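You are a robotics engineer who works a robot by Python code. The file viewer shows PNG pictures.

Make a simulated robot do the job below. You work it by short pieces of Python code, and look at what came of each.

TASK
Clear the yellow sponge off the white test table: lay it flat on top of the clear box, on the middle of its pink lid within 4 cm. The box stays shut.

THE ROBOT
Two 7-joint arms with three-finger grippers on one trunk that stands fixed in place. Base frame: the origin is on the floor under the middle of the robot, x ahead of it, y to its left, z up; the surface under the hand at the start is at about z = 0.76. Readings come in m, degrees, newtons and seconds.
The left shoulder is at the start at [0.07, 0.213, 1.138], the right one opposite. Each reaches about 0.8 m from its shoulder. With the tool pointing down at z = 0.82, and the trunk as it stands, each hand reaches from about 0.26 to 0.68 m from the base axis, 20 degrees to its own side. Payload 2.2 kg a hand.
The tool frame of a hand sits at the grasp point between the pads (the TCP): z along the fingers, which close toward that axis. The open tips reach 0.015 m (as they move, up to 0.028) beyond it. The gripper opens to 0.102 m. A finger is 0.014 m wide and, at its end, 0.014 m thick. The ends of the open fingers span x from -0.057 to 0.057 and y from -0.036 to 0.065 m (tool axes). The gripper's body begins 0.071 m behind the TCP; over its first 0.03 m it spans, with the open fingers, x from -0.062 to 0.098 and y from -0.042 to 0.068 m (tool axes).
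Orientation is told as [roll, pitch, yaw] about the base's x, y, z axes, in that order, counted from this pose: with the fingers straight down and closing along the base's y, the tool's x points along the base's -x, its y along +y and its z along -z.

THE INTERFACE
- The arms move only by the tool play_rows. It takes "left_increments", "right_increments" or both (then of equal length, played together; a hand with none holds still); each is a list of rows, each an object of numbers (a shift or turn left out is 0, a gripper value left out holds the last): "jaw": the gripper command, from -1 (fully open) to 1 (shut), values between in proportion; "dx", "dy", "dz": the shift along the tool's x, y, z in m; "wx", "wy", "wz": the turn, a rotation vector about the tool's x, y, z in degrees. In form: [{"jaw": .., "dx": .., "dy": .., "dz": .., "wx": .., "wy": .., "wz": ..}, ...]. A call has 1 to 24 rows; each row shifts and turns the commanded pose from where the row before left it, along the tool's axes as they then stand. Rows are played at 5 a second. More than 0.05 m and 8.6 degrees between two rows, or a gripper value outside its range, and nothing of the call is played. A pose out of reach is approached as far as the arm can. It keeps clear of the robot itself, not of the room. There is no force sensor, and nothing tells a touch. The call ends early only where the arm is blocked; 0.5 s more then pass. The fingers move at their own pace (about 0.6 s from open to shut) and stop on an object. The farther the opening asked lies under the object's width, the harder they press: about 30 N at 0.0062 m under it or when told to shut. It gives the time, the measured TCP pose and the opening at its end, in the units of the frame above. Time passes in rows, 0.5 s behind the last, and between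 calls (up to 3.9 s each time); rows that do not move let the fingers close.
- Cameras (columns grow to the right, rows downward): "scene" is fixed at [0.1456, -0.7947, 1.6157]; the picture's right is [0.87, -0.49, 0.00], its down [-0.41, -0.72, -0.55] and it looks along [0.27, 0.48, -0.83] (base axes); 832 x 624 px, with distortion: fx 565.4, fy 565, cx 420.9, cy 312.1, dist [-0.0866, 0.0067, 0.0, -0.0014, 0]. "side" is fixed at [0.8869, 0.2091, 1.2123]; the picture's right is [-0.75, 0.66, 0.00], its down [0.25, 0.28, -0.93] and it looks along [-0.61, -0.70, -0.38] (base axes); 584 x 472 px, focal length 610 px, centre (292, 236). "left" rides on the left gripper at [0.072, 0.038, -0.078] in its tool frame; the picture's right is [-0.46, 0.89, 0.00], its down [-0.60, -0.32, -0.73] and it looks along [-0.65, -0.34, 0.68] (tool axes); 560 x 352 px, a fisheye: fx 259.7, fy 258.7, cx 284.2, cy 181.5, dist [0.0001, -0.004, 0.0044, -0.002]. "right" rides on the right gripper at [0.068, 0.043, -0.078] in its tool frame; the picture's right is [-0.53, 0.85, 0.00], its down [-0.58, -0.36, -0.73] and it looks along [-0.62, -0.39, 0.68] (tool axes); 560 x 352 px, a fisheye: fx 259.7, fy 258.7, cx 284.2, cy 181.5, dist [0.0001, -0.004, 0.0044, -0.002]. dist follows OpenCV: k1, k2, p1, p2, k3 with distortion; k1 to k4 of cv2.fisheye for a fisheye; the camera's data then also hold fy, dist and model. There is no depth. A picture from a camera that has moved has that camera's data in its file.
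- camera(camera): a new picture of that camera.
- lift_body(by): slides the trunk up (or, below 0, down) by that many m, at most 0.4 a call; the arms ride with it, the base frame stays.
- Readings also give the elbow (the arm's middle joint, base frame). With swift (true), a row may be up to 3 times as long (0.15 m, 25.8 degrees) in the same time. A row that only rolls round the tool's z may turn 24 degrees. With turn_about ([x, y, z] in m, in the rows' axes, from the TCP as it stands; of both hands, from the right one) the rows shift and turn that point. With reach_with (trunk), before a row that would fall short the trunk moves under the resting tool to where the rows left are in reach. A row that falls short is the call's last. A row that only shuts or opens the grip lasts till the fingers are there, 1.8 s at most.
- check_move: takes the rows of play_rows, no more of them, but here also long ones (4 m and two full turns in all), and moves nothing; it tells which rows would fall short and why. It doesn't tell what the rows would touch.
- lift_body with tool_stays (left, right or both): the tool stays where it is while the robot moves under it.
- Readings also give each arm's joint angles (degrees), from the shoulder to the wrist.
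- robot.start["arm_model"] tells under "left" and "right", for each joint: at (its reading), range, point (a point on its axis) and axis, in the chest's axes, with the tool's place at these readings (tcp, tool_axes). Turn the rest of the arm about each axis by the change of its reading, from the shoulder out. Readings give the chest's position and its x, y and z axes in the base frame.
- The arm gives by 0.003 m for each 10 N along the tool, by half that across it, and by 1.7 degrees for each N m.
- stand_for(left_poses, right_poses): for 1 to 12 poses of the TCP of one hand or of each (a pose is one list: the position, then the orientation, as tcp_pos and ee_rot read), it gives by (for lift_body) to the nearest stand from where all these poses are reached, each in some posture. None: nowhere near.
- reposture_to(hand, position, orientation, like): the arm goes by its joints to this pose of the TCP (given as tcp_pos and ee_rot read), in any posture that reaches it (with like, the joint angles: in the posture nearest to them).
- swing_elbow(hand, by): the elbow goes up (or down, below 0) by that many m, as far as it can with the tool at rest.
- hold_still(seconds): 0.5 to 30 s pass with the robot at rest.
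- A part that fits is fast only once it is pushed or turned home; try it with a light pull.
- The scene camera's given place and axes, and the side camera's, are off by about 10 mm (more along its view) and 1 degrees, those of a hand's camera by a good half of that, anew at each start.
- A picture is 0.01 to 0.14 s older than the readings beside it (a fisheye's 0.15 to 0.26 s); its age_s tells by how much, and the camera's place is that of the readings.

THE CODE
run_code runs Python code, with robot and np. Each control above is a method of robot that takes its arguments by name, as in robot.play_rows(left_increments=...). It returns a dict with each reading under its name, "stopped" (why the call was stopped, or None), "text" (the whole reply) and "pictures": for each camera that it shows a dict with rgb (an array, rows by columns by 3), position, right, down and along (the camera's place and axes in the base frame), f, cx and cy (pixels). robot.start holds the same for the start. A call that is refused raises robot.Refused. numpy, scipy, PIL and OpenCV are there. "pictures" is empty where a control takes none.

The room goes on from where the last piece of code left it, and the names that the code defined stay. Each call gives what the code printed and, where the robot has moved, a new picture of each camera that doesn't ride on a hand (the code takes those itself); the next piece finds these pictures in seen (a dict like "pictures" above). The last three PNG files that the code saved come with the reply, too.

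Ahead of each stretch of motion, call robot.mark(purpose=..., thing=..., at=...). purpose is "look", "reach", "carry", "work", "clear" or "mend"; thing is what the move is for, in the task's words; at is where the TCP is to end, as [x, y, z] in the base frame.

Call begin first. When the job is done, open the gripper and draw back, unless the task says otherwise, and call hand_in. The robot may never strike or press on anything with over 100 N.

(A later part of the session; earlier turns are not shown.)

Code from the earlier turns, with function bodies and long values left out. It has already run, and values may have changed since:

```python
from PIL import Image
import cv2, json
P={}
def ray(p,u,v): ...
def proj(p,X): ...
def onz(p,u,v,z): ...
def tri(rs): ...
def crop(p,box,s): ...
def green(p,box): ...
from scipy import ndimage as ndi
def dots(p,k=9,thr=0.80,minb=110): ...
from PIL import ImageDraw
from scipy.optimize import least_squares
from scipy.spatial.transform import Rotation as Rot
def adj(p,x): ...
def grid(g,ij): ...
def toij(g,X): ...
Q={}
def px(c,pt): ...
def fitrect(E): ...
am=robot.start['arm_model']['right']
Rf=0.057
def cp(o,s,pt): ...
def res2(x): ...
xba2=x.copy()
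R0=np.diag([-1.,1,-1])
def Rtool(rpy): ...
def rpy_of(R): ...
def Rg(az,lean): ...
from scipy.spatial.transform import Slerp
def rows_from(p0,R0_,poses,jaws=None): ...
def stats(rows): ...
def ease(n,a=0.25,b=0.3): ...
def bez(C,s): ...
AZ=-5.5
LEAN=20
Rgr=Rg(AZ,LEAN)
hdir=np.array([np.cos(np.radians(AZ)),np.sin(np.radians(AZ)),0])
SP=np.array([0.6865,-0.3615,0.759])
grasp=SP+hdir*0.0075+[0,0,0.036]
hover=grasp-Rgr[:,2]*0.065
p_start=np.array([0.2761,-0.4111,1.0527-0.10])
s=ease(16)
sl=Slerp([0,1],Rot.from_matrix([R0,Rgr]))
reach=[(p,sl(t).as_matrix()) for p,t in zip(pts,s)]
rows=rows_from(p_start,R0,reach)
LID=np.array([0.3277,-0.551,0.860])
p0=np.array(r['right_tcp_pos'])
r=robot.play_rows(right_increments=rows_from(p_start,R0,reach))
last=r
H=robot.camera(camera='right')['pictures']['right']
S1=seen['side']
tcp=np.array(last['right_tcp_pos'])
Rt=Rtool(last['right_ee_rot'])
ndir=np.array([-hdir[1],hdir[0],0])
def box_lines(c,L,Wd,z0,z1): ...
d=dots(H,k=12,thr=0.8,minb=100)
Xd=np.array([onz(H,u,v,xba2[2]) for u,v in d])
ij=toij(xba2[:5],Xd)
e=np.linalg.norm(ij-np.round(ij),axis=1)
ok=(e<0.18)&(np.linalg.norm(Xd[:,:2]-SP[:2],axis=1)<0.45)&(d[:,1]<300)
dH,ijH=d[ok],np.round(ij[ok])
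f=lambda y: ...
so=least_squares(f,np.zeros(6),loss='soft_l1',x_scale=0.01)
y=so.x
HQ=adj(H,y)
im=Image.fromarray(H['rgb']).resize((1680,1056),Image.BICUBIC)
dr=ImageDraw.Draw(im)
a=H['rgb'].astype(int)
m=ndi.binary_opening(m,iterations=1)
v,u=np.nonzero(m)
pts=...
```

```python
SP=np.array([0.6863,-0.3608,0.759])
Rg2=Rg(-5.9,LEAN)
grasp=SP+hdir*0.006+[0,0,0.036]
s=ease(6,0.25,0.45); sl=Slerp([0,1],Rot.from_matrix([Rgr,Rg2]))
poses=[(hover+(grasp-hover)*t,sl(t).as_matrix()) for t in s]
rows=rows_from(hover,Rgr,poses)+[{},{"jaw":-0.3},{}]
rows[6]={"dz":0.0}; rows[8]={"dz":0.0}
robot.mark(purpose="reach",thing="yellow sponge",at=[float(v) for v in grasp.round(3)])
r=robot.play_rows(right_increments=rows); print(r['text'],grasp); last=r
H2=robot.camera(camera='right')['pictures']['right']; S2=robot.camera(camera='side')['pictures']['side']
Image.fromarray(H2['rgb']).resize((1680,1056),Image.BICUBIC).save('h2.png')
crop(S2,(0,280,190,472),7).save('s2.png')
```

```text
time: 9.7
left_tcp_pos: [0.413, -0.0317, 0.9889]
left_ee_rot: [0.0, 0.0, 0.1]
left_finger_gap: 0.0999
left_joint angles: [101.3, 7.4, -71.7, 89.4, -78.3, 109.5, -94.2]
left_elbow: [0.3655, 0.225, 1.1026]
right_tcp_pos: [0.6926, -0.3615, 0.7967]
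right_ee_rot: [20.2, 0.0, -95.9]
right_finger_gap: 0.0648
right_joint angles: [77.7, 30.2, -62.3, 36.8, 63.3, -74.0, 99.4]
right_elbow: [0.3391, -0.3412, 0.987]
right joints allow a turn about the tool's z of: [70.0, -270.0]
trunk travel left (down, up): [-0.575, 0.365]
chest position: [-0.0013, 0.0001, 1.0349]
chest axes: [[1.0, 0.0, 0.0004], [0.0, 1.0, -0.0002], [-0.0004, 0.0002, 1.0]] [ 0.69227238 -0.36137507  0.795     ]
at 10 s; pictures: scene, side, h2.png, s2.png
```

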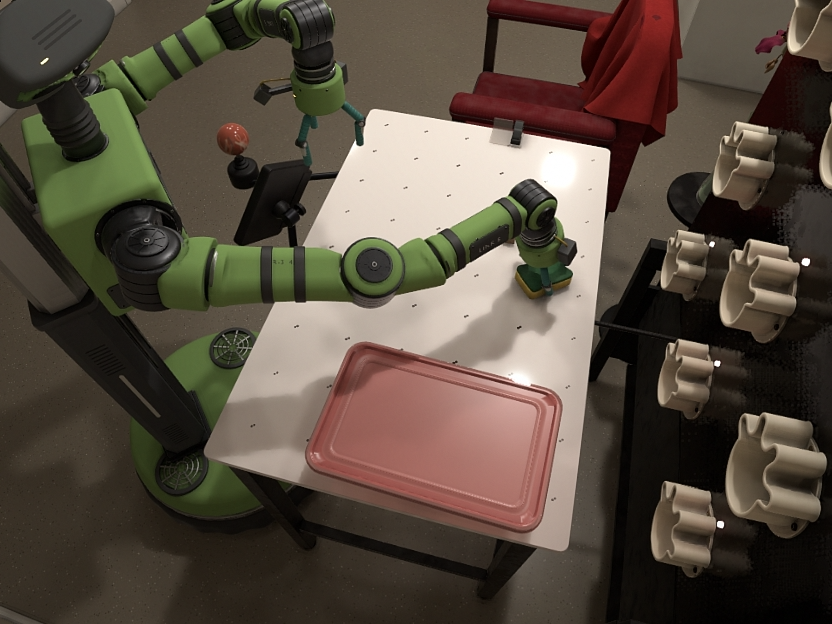

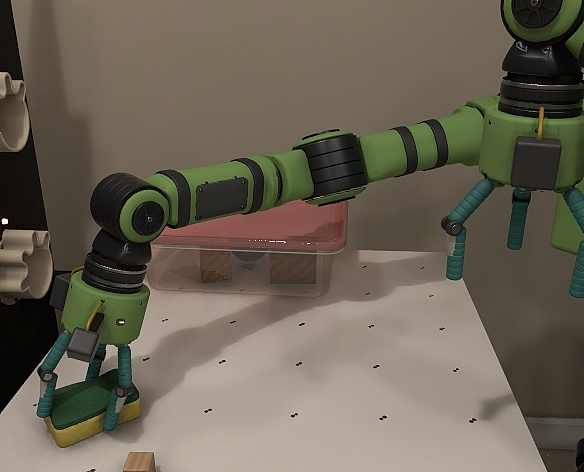

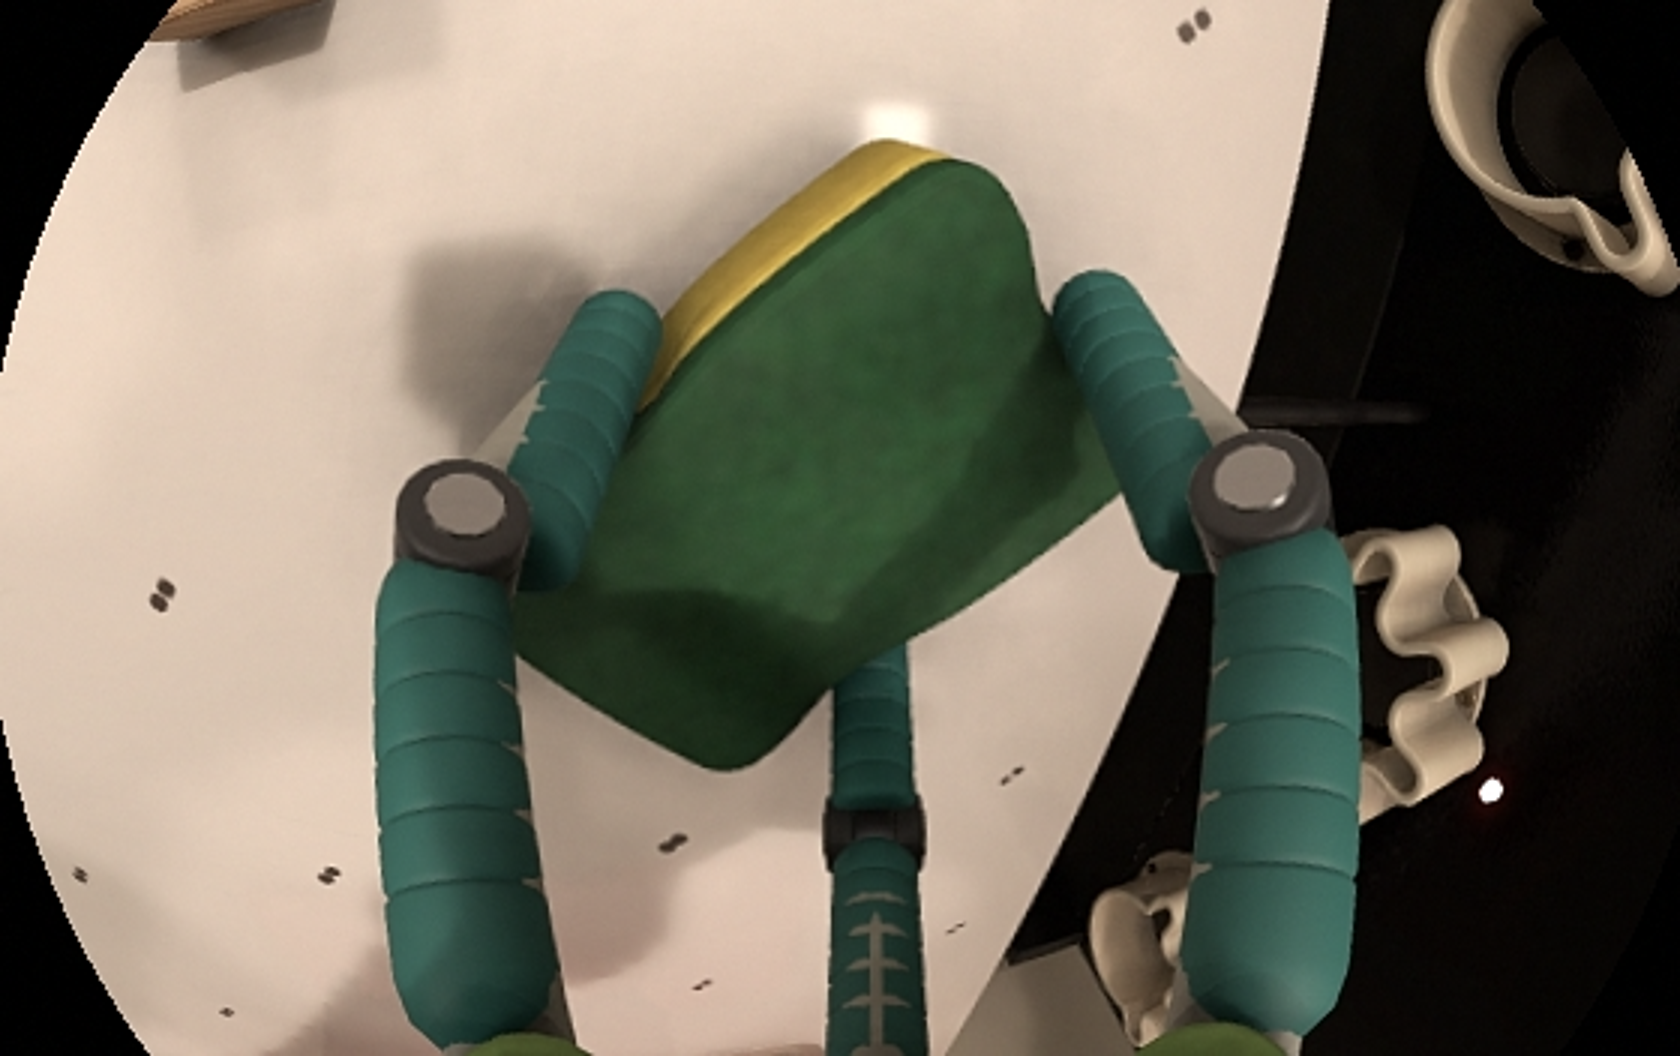

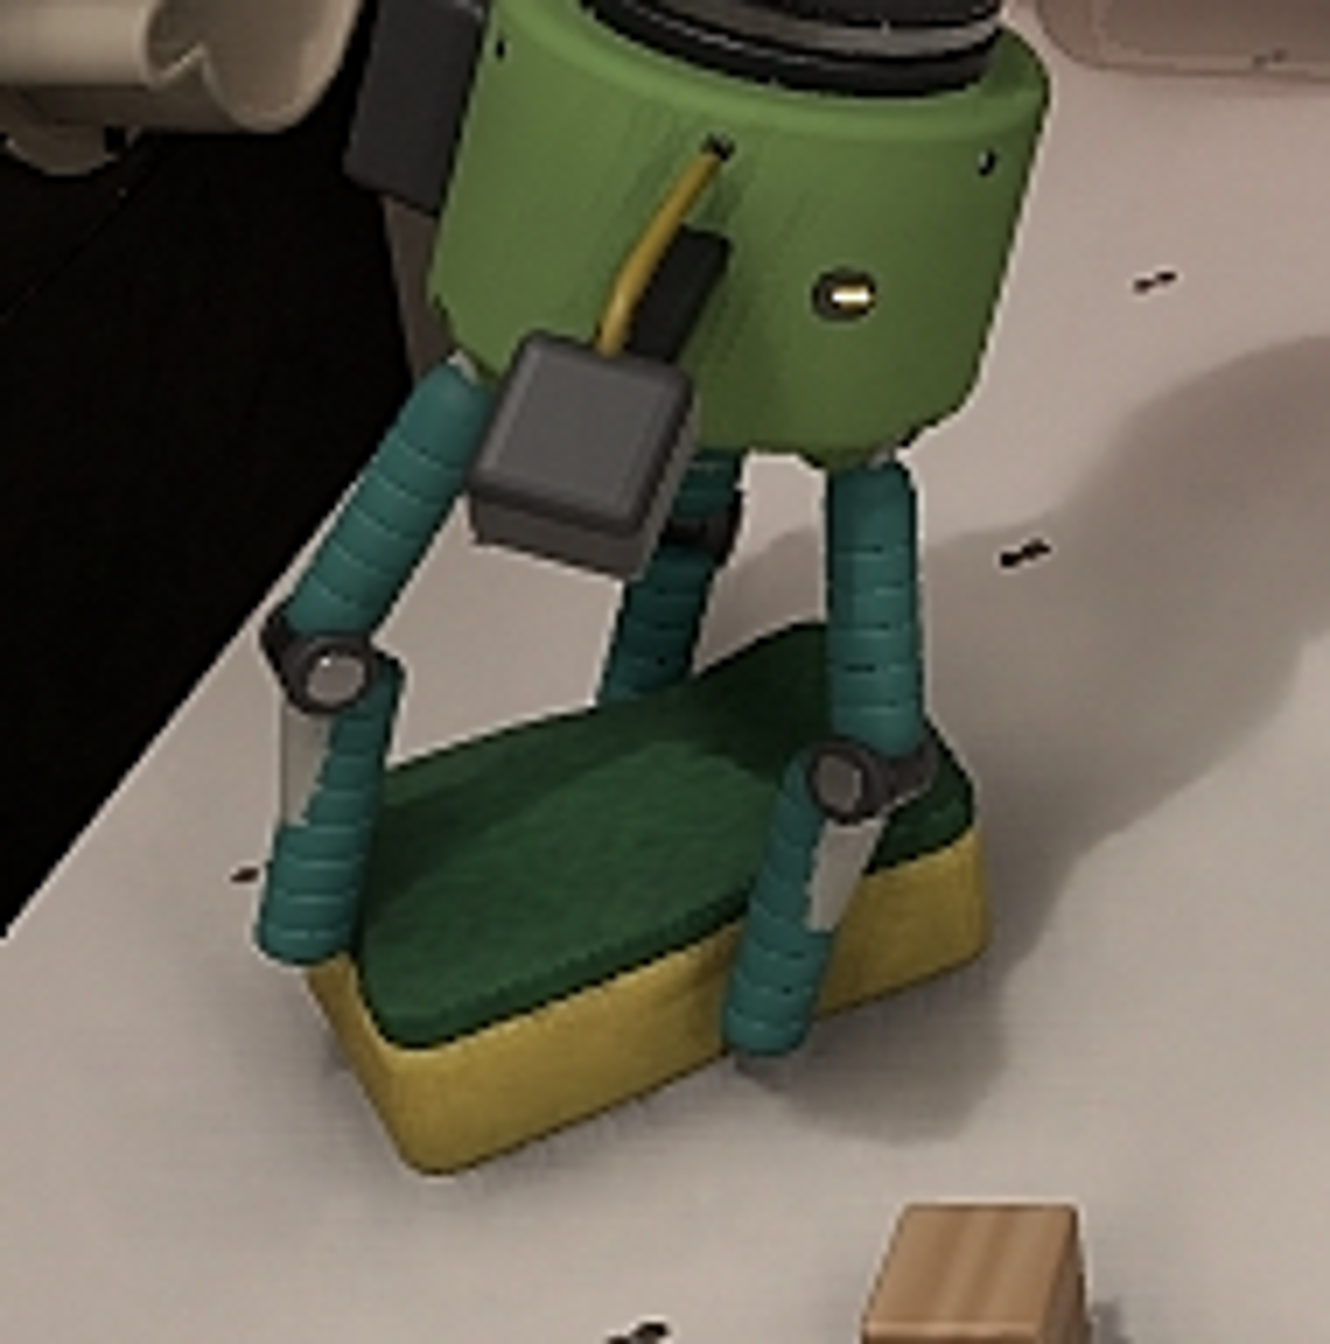

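```python
def fk(q,chest):
    Tm=np.eye(4); pts=[]; axs=[]
    for i in range(7):
        a=np.array(am['axis'][i]); p=np.array(am['point'][i])
        pts.append(Tm[:3,:3]@p+Tm[:3,3]+chest); axs.append(Tm[:3,:3]@a)
        Rr=Rot.from_rotvec(a/np.linalg.norm(a)*np.radians(q[i]-am['at'][i])).as_matrix()
        A=np.eye(4); A[:3,:3]=Rr; A[:3,3]=p-Rr@p; Tm=Tm@A
    return Tm[:3,:3]@np.array(am['tcp'])+Tm[:3,3]+chest, Tm[:3,:3]@np.array(am['tool_axes']).T, np.array(pts),np.array(axs)
def sim(q,poses,chest):
    q=np.array(q,float); out=[]
    for p,R in poses:
        for it in range(30):
            t,Rr,pts,axs=fk(q,chest)
            J=np.vstack([np.cross(axs,t-pts).T,axs.T]); e=np.r_[p-t,Rot.from_matrix(R@Rr.T).as_rotvec()]
            q+=np.degrees(0.3*np.linalg.pinv(J)@e)
        out.append((q.copy(),fk(q,chest)[2][3]))
    return out
ch=np.array([0,0,1.036])
o=sim([29.9,129.2,-25.5,126.3,123.1,-78.6,14.2],reach,ch); print('reach',o[-1][0].round(1),o[-1][1].round(3))
AZ2=-47; Rp=Rg(AZ2,LEAN); h2=np.array([np.cos(np.radians(AZ2)),np.sin(np.radians(AZ2)),0])
place=LID+h2*0.006+[0,0,0.0375]; above=place+[0,0,0.025]
s=ease(20,0.22,0.3)
pts=bez([grasp,grasp+[-0.005,0,0.15],grasp+[-0.08,-0.04,0.19],above+[0.04,0.02,0.06],above],s)
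sl=Slerp([0,1],Rot.from_matrix([Rg2,Rp])); w=np.clip((s-0.1)/0.9,0,1); w=w*w*(3-2*w)
carry=[(p,sl(t).as_matrix()) for p,t in zip(pts,w)]
rows=rows_from(grasp,Rg2,carry)
o=sim(last['right_joint angles'],carry,ch)
nN=np.array([0.733,0.680])
for (p,R),(q,e),st in zip(carry,o,stats(rows)): print(p.round(3),'N',round(float((p[:2]-LID[:2])@nN),3),q.round(0),e.round(3),float(st[0]),float(st[1]))
print(robot.check_move(right_increments=rows)['text'])
```

```text
reach [-63.3 156.7  15.9  51.3 152.2 -48.   92.9] [ 0.333 -0.326  1.137]
[ 0.692 -0.361  0.799] N 0.396 [ 78.  30. -62.  37.  63. -74.  99.] [ 0.34  -0.343  0.991] 0.004 0.0
[ 0.691 -0.362  0.811] N 0.395 [ 79.  31. -62.  38.  63. -76. 100.] [ 0.34  -0.346  0.996] 0.012 0.0
[ 0.689 -0.362  0.83 ] N 0.393 [ 80.  32. -62.  40.  63. -78. 101.] [ 0.338 -0.351  1.004] 0.02 0.0
[ 0.683 -0.365  0.857] N 0.387 [ 82.  34. -62.  43.  64. -82. 102.] [ 0.335 -0.359  1.014] 0.028 0.1
[ 0.67  -0.372  0.889] N 0.373 [ 84.  37. -61.  49.  64. -86. 105.] [ 0.326 -0.375  1.024] 0.035 1.1
[ 0.65  -0.382  0.915] N 0.351 [ 85.  42. -60.  57.  65. -91. 109.] [ 0.313 -0.394  1.03 ] 0.035 2.2
[ 0.625 -0.396  0.934] N 0.323 [ 86.  47. -59.  65.  66. -95. 114.] [ 0.295 -0.416  1.033] 0.035 3.1
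[ 0.597 -0.411  0.948] N 0.292 [ 85.  52. -58.  72.  67. -98. 119.] [ 0.275 -0.436  1.034] 0.035 3.8
[ 0.567 -0.427  0.957] N 0.26 [  85.   57.  -57.   79.   68. -101.  125.] [ 0.253 -0.455  1.034] 0.035 4.3
[ 0.537 -0.444  0.962] N 0.227 [  84.   63.  -56.   85.   70. -103.  130.] [ 0.229 -0.471  1.034] 0.035 4.5
[ 0.507 -0.46   0.965] N 0.193 [  82.   68.  -55.   91.   72. -105.  135.] [ 0.204 -0.485  1.035] 0.035 4.6
[ 0.476 -0.477  0.966] N 0.159 [  81.   74.  -54.   96.   73. -105.  139.] [ 0.175 -0.497  1.037] 0.035 4.5
[ 0.446 -0.494  0.964] N 0.126 [  80.   80.  -53.  100.   76. -105.  142.] [ 0.145 -0.507  1.04 ] 0.035 4.1
[ 0.416 -0.51   0.96 ] N 0.092 [  78.   87.  -54.  104.   78. -103.  144.] [ 0.112 -0.513  1.045] 0.035 3.6
[ 0.388 -0.525  0.954] N 0.062 [  77.   93.  -55.  107.   80. -100.  145.] [ 0.079 -0.516  1.051] 0.032 2.6
[ 0.366 -0.537  0.947] N 0.038 [ 76.  99. -56. 109.  82. -97. 145.] [ 0.052 -0.515  1.057] 0.026 1.5
[ 0.35  -0.546  0.938] N 0.02 [ 76. 103. -59. 111.  83. -94. 144.] [ 0.032 -0.513  1.061] 0.02 0.8
[ 0.339 -0.552  0.931] N 0.008 [ 76. 106. -60. 112.  83. -91. 143.] [ 0.018 -0.51   1.064] 0.014 0.3
[ 0.333 -0.555  0.925] N 0.002 [ 76. 107. -62. 113.  83. -90. 143.] [ 0.01  -0.509  1.065] 0.009 0.1
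[ 0.332 -0.555  0.922] N 0.0 [ 75. 108. -62. 113.  83. -89. 143.] [ 0.008 -0.508  1.066] 0.003 0.0
every row is in reach
at 10 s; pictures: scene, side
```

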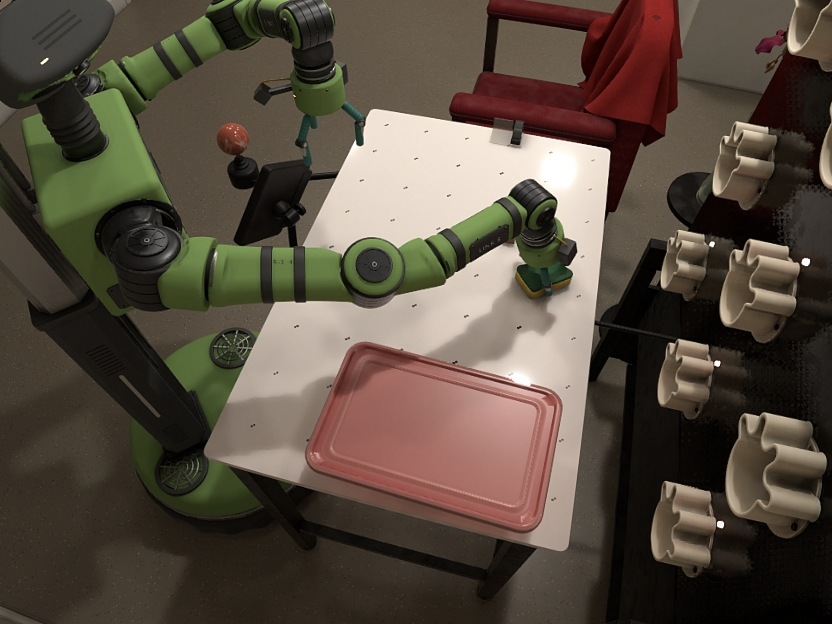

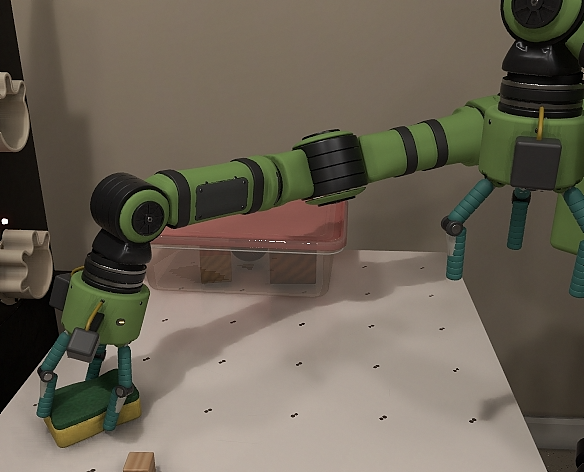

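```python
robot.mark(purpose="carry",thing="yellow sponge",at=[float(v) for v in place.round(3)])
r=robot.play_rows(right_increments=rows_from(grasp,Rg2,carry)); print(r['text'],above); last=r
H3=robot.camera(camera='right')['pictures']['right']; S3=robot.camera(camera='side')['pictures']['side']; C3=robot.camera(camera='scene')['pictures']['scene']
Image.fromarray(H3['rgb']).resize((1680,1056),Image.BICUBIC).save('h3.png')
im=crop(S3,(170,130,310,260),10); dr=ImageDraw.Draw(im)
n2=np.array([-h2[1],h2[0],0])
def box2(c,L,Wd,z):
    cs=[c+a*L/2*h2+b*Wd/2*n2 for a,b in((1,1),(1,-1),(-1,-1),(-1,1),(1,1))]
    pts=np.vstack([np.linspace(cs[i],cs[i+1],12) for i in range(4)]); pts[:,2]=z; return pts
zb=last['right_tcp_pos'][2]-0.0375
for z,col in((zb,'cyan'),(zb+0.03,'cyan'),(0.860,'white')):
    u=(proj(Q['side'],box2(LID,0.093,0.063,z))-[170,130]+.5)*10-.5; dr.line([tuple(a) for a in u],fill=col)
im.save('s3.png')
```

```text
time: 14.3
left_tcp_pos: [0.4134, -0.0319, 0.9888]
left_ee_rot: [0.0, 0.0, 0.1]
left_finger_gap: 0.0999
left_joint angles: [101.4, 7.4, -71.7, 89.4, -78.3, 109.5, -94.2]
left_elbow: [0.3655, 0.225, 1.1026]
right_tcp_pos: [0.3312, -0.5542, 0.9228]
right_ee_rot: [20.1, -0.1, -137.1]
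right_finger_gap: 0.0648
right_joint angles: [73.9, 107.8, -60.8, 113.0, 83.8, -88.9, 143.1]
right_elbow: [0.0075, -0.5085, 1.0649]
right joints allow a turn about the tool's z of: [30.0, -310.0]
trunk travel left (down, up): [-0.575, 0.365]
chest position: [-0.0009, -0.0001, 1.0347]
chest axes: [[1.0, 0.0, 0.0], [0.0, 1.0, 0.0], [0.0, 0.0, 1.0]] [ 0.33179199 -0.55538812  0.9225    ]
at 14 s; pictures: scene, side, h3.png, s3.png
```

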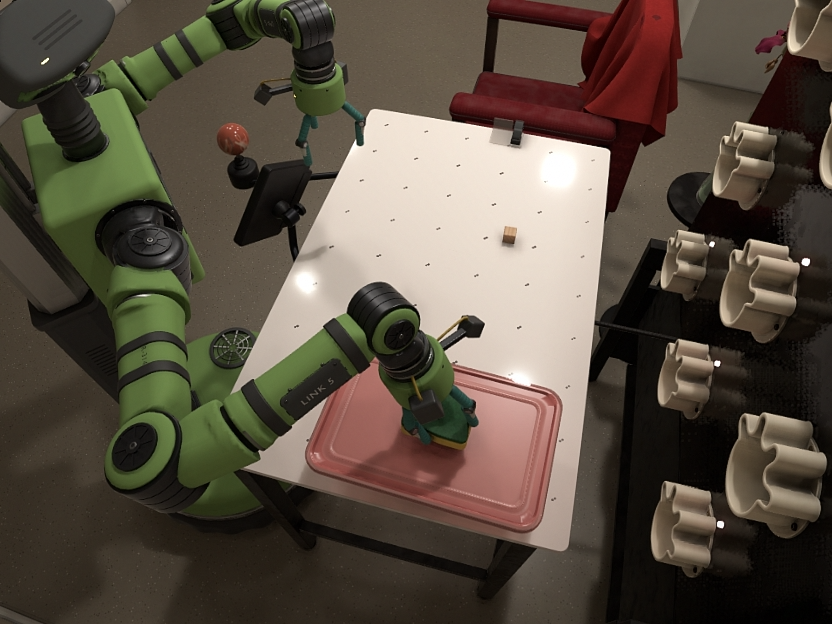

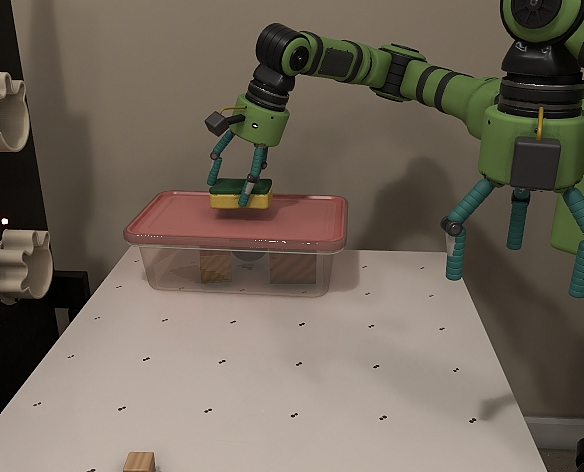

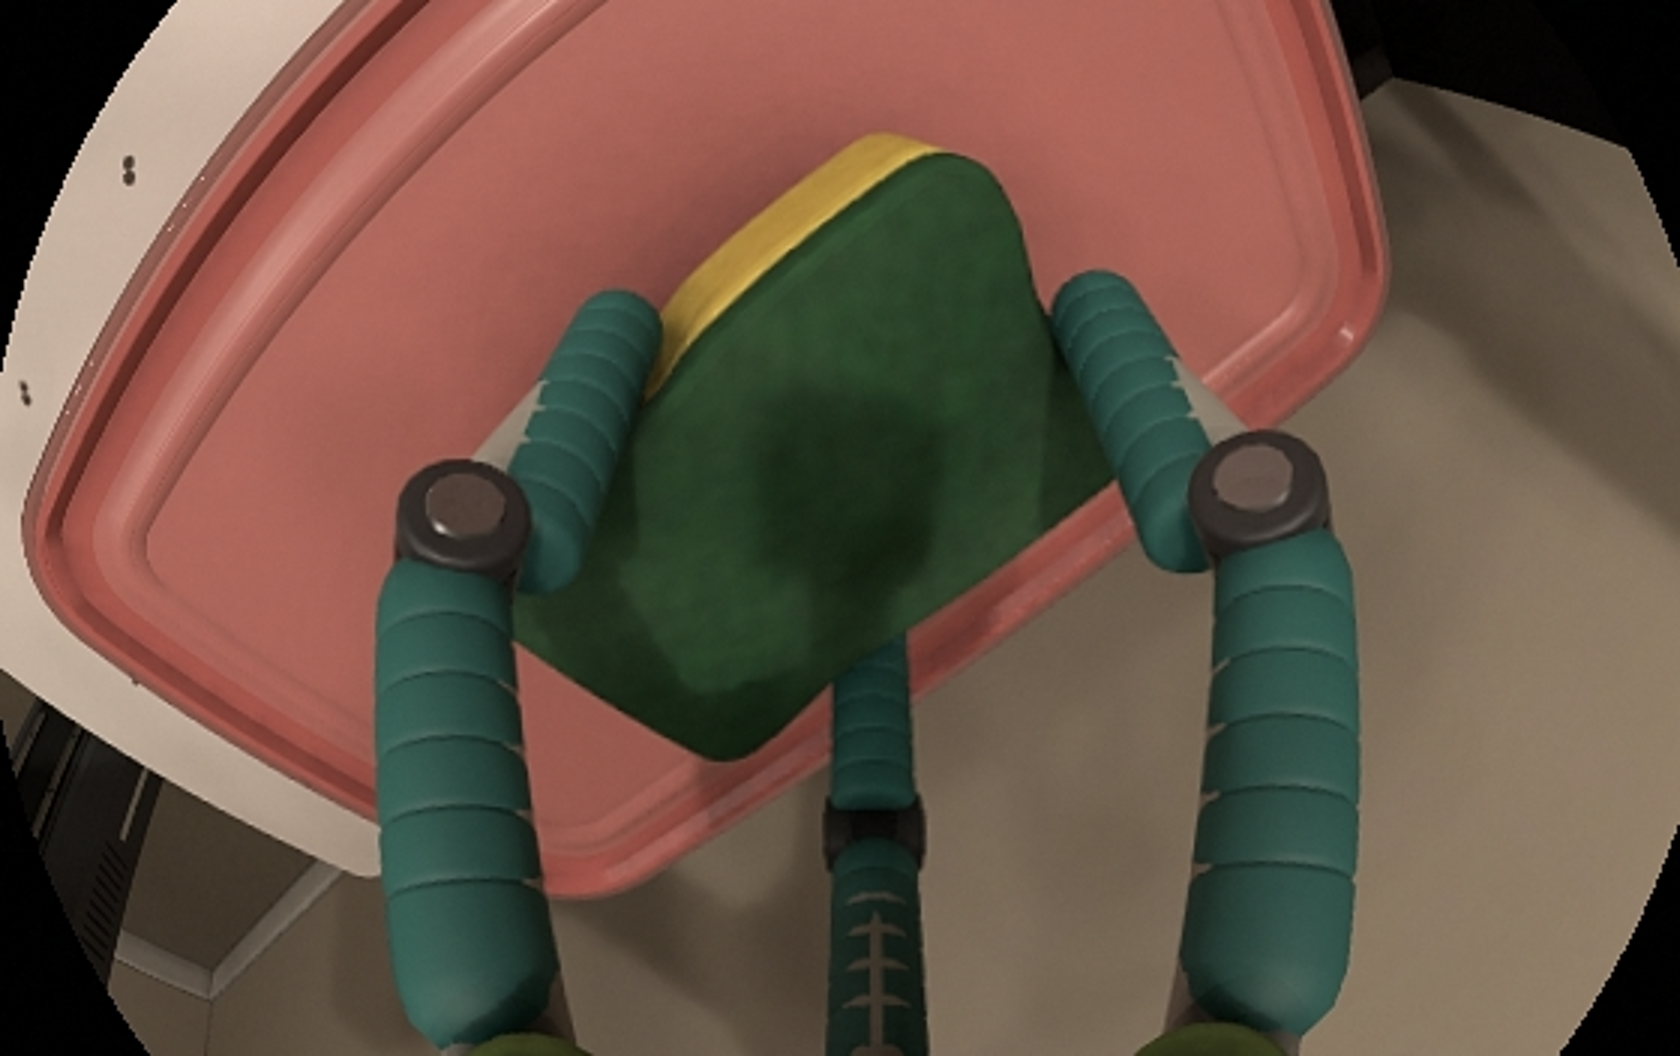

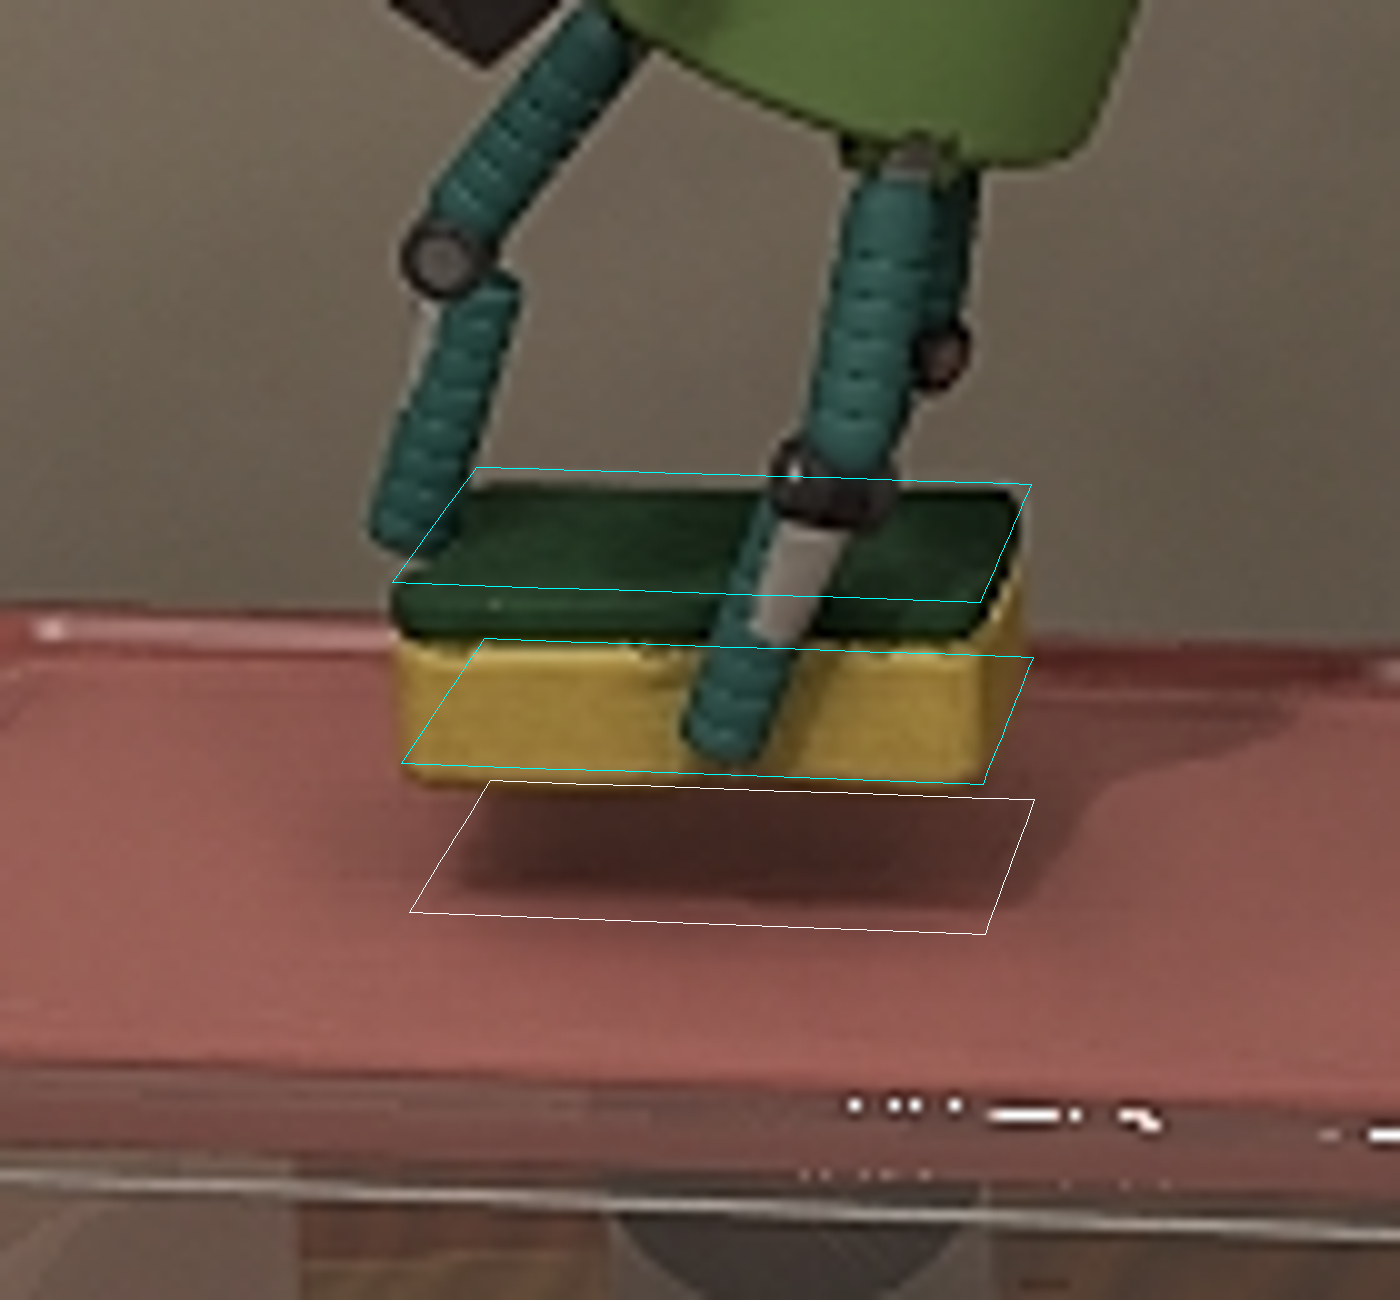

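```python
d3=np.array([[128,170],[25,393]])/3
# mount correction from the earlier close view, in tool axes
Rt1=Rt; Rt3=Rtool(last['right_ee_rot'])
y3=np.r_[Rt3@Rt1.T@y[:3],Rt3@Rt1.T@y[3:]]
HQ3=adj(H3,y3)
print(toij(xba2[:5],np.array([onz(HQ3,u,v,xba2[2]) for u,v in d3])).round(2))
im=Image.fromarray(H3['rgb']).resize((1680,1056),Image.BICUBIC); dr=ImageDraw.Draw(im)
for z,col in((0.854,'blue'),(0.860,'cyan'),(0.866,'yellow')):
    pts=box2(LID,2*0.1396,2*0.0805,0.860)
    o=Q['scene']['position']; pts=o+(pts-o)*((z-o[2])/(0.860-o[2]))
    u=(proj(HQ3,pts)+.5)*3-.5; dr.line([tuple(a) for a in u],fill=col)
im.save('h3.png')
im=crop(P['scene'],(295,330,575,545),5); dr=ImageDraw.Draw(im)
u=(proj(Q['scene'],box2(LID,2*0.1396,2*0.0805,0.860))-[295,330]+.5)*5-.5; dr.line([tuple(a) for a in u],fill='cyan'); im.save('c3.png')
im=crop(P['side'],(115,180,365,305),6); dr=ImageDraw.Draw(im)
for z,col in((0.854,'blue'),(0.860,'cyan')):
    u=(proj(Q['side'],box2(LID,2*0.1396,2*0.0805,z))-[115,180]+.5)*6-.5; dr.line([tuple(a) for a in u],fill=col)
im.save('s3b.png')
```

```text
[[-2.    1.02]
 [-2.01  2.02]]
at 14 s; pictures: h3.png, c3.png, s3b.png
```

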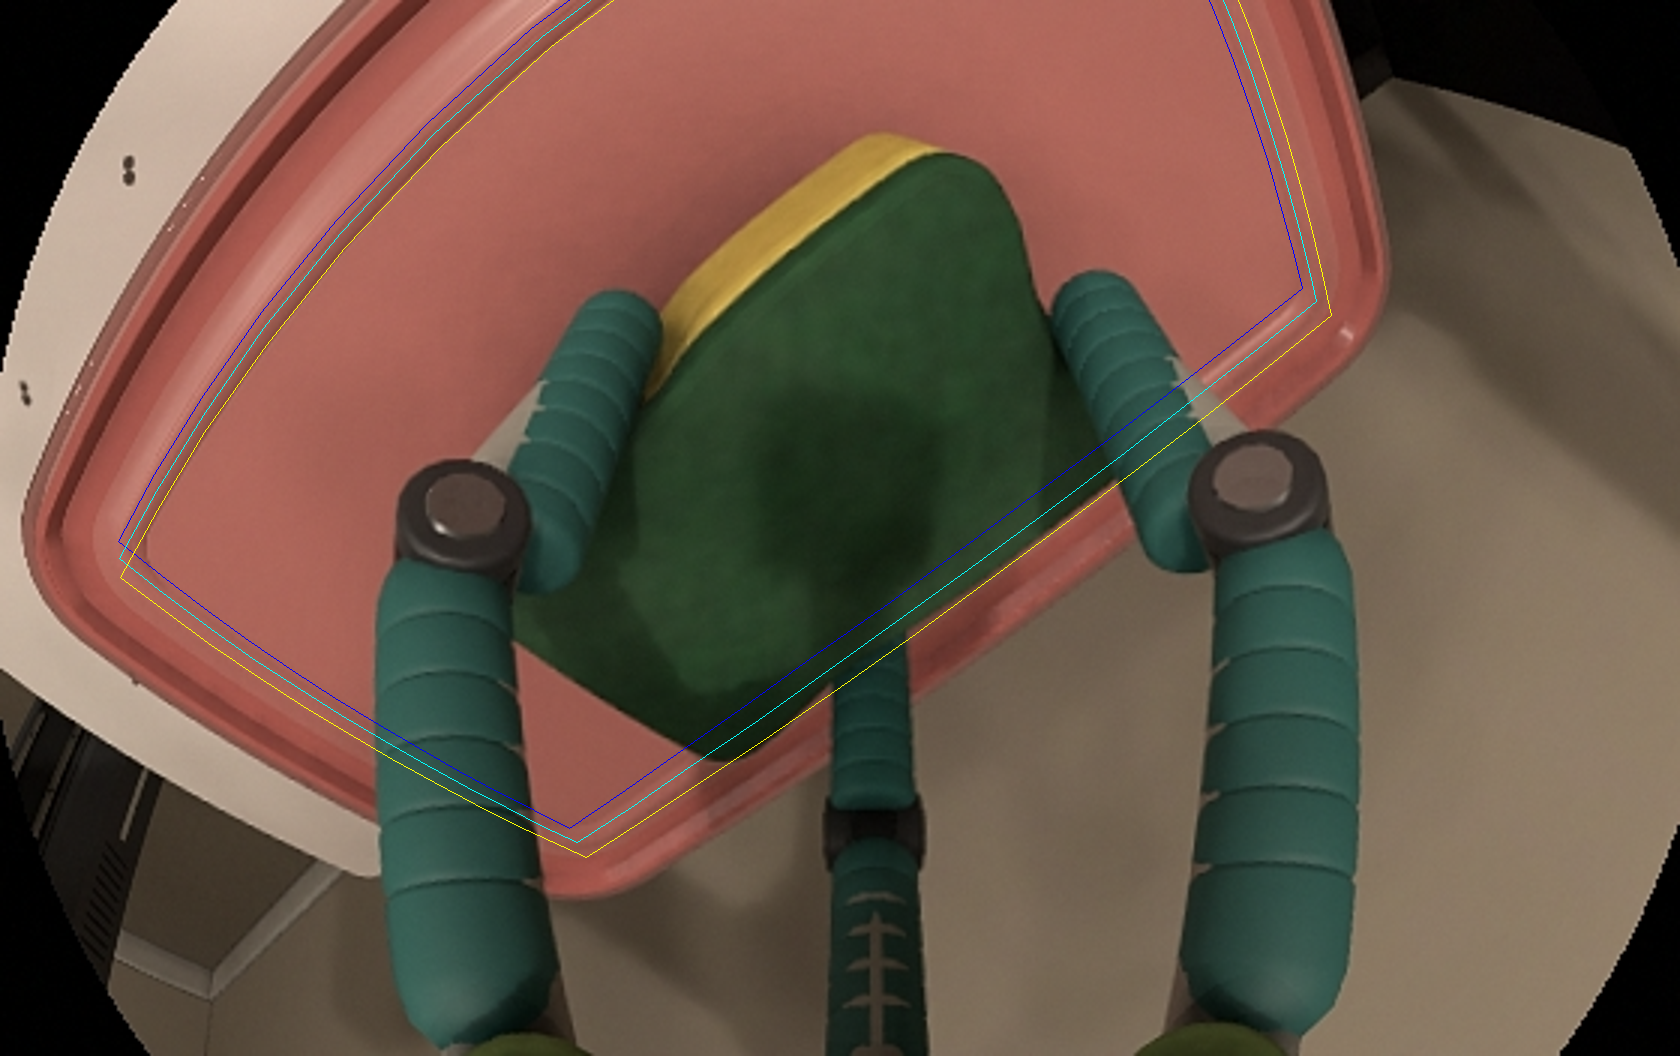

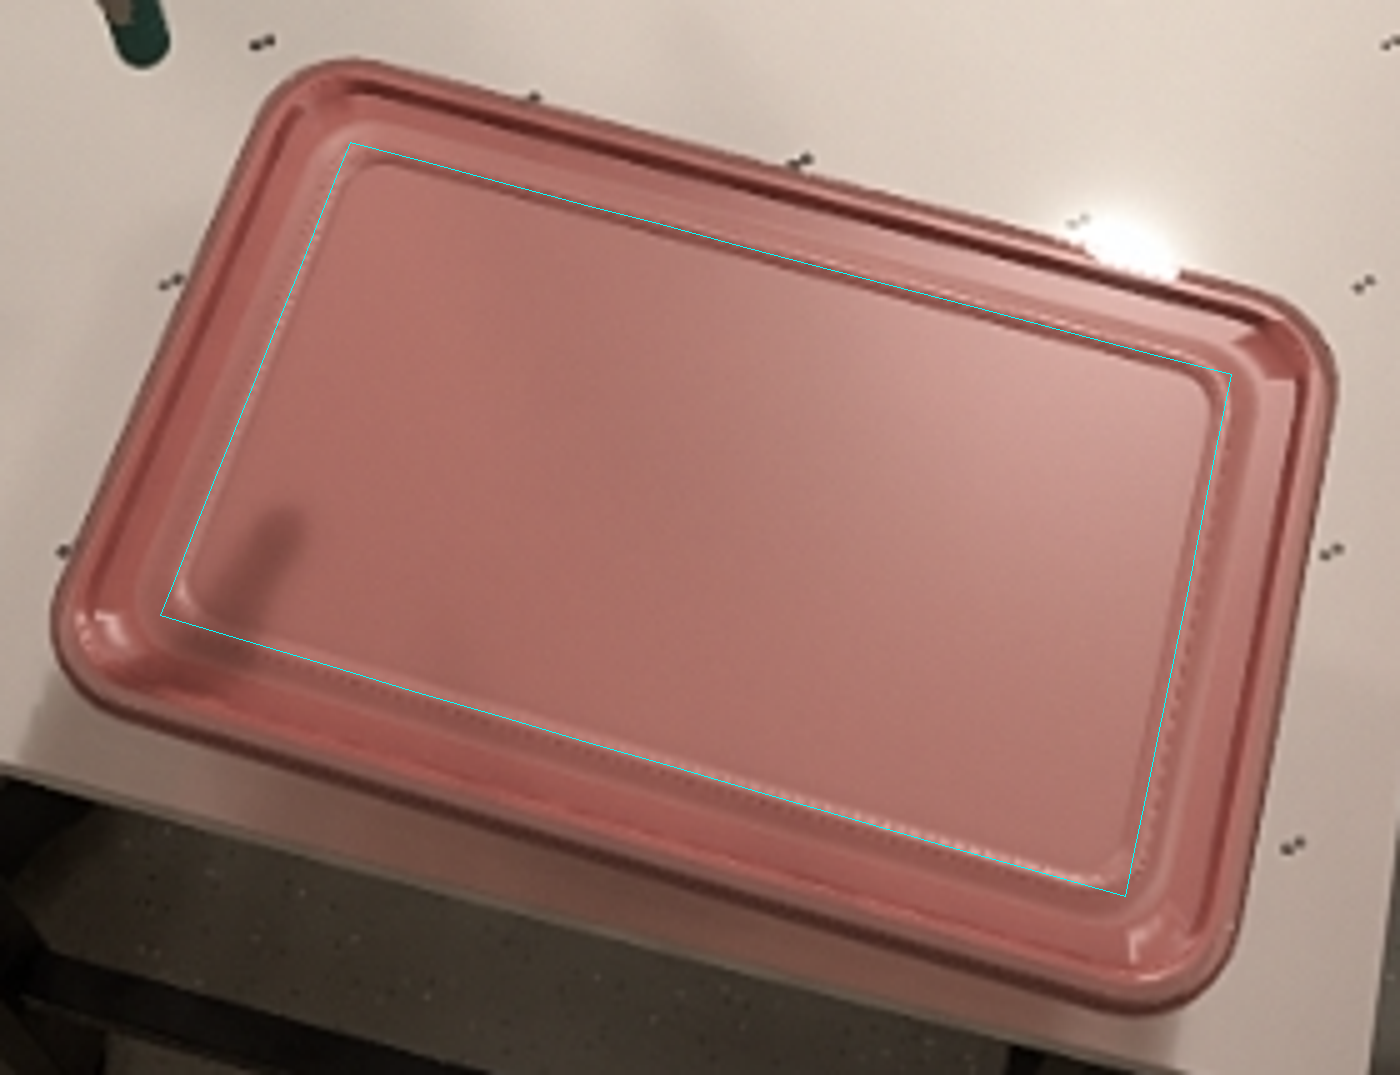

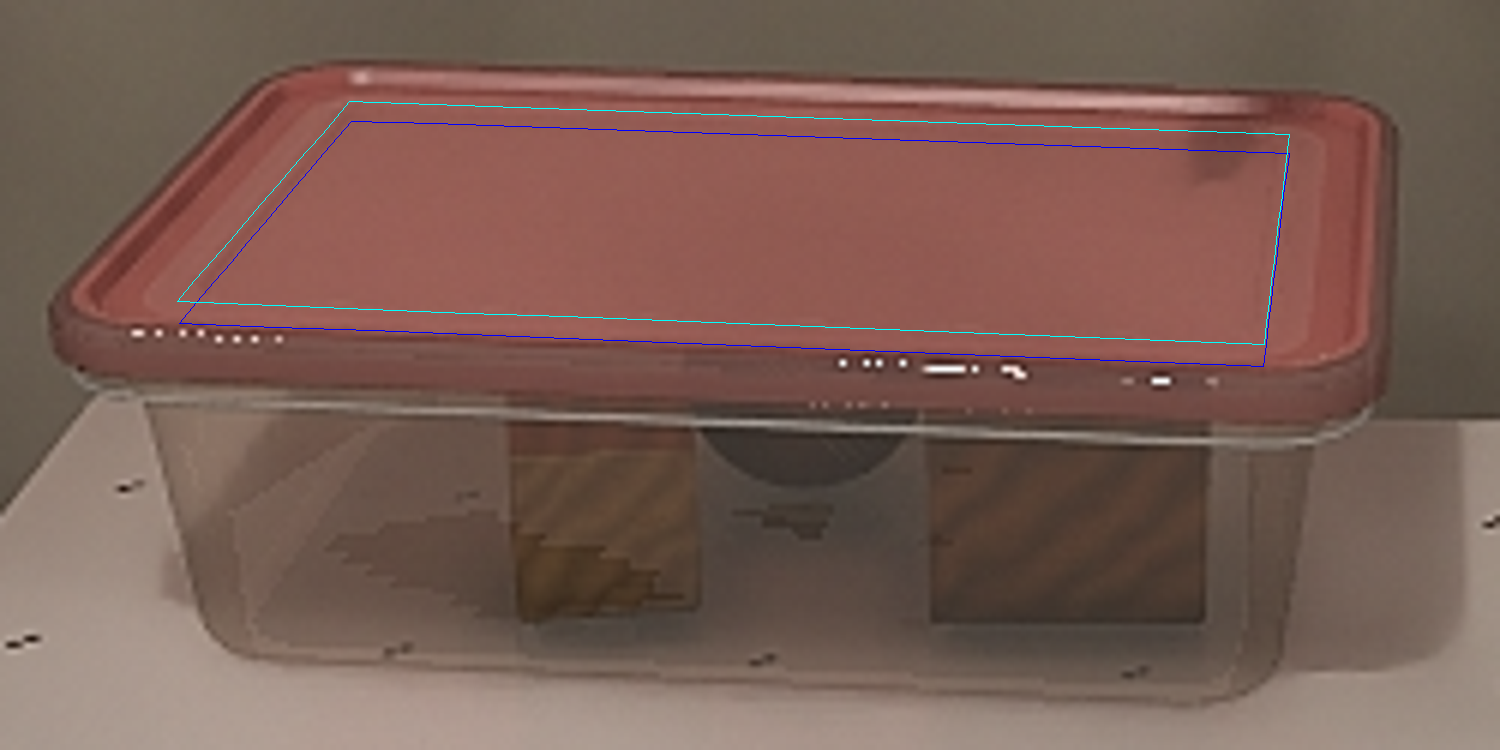

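```python
place2=above+[0,0,-0.024]
s=ease(4,0.25,0.5)
robot.mark(purpose="carry",thing="yellow sponge",at=[float(v) for v in place2.round(3)])
r=robot.play_rows(right_increments=rows_from(above,Rp,[(above+(place2-above)*t,Rp) for t in s])); print(r['right_tcp_pos'],r['stopped'])
S4=robot.camera(camera='side')['pictures']['side']; crop(S4,(170,130,310,260),8).save('s4.png')
assert r['stopped'] is None
away=place2-Rp[:,2]*0.06+[0,0,0.07]
robot.mark(purpose="clear",thing="yellow sponge",at=[float(v) for v in away.round(3)])
pts=bez([place2,place2-Rp[:,2]*0.06,away],ease(7,0.35,0.35))
r=robot.play_rows(right_increments=[{"jaw":-1.0}]+rows_from(place2,Rp,[(p,Rp) for p in pts])); print(r['text']); last=r
H5=robot.camera(camera='right')['pictures']['right']; S5=robot.camera(camera='side')['pictures']['side']; C5=robot.camera(camera='scene')['pictures']['scene']
Image.fromarray(H5['rgb']).resize((1680,1056),Image.BICUBIC).save('h5.png')
crop(S5,(115,130,365,305),6).save('s5.png')
```

```text
[0.3309, -0.5549, 0.8997] None
time: 18.1
left_tcp_pos: [0.4134, -0.0319, 0.9888]
left_ee_rot: [0.0, 0.0, 0.1]
left_finger_gap: 0.0999
left_joint angles: [101.4, 7.4, -71.7, 89.4, -78.3, 109.5, -94.2]
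left_elbow: [0.3655, 0.225, 1.1026]
right_tcp_pos: [0.3176, -0.5389, 1.0244]
right_ee_rot: [20.2, 0.0, -137.2]
right_finger_gap: 0.0998
right_joint angles: [72.1, 101.3, -36.7, 108.1, 87.7, -111.1, 141.9]
right_elbow: [0.0398, -0.514, 1.0697]
right joints allow a turn about the tool's z of: [30.0, -310.0]
trunk travel left (down, up): [-0.575, 0.365]
chest position: [-0.0009, -0.0001, 1.0347]
chest axes: [[1.0, 0.0, 0.0], [0.0, 1.0, 0.0], [0.0, 0.0, 1.0]]
at 18 s; pictures: scene, side, s4.png, h5.png, s5.png
```

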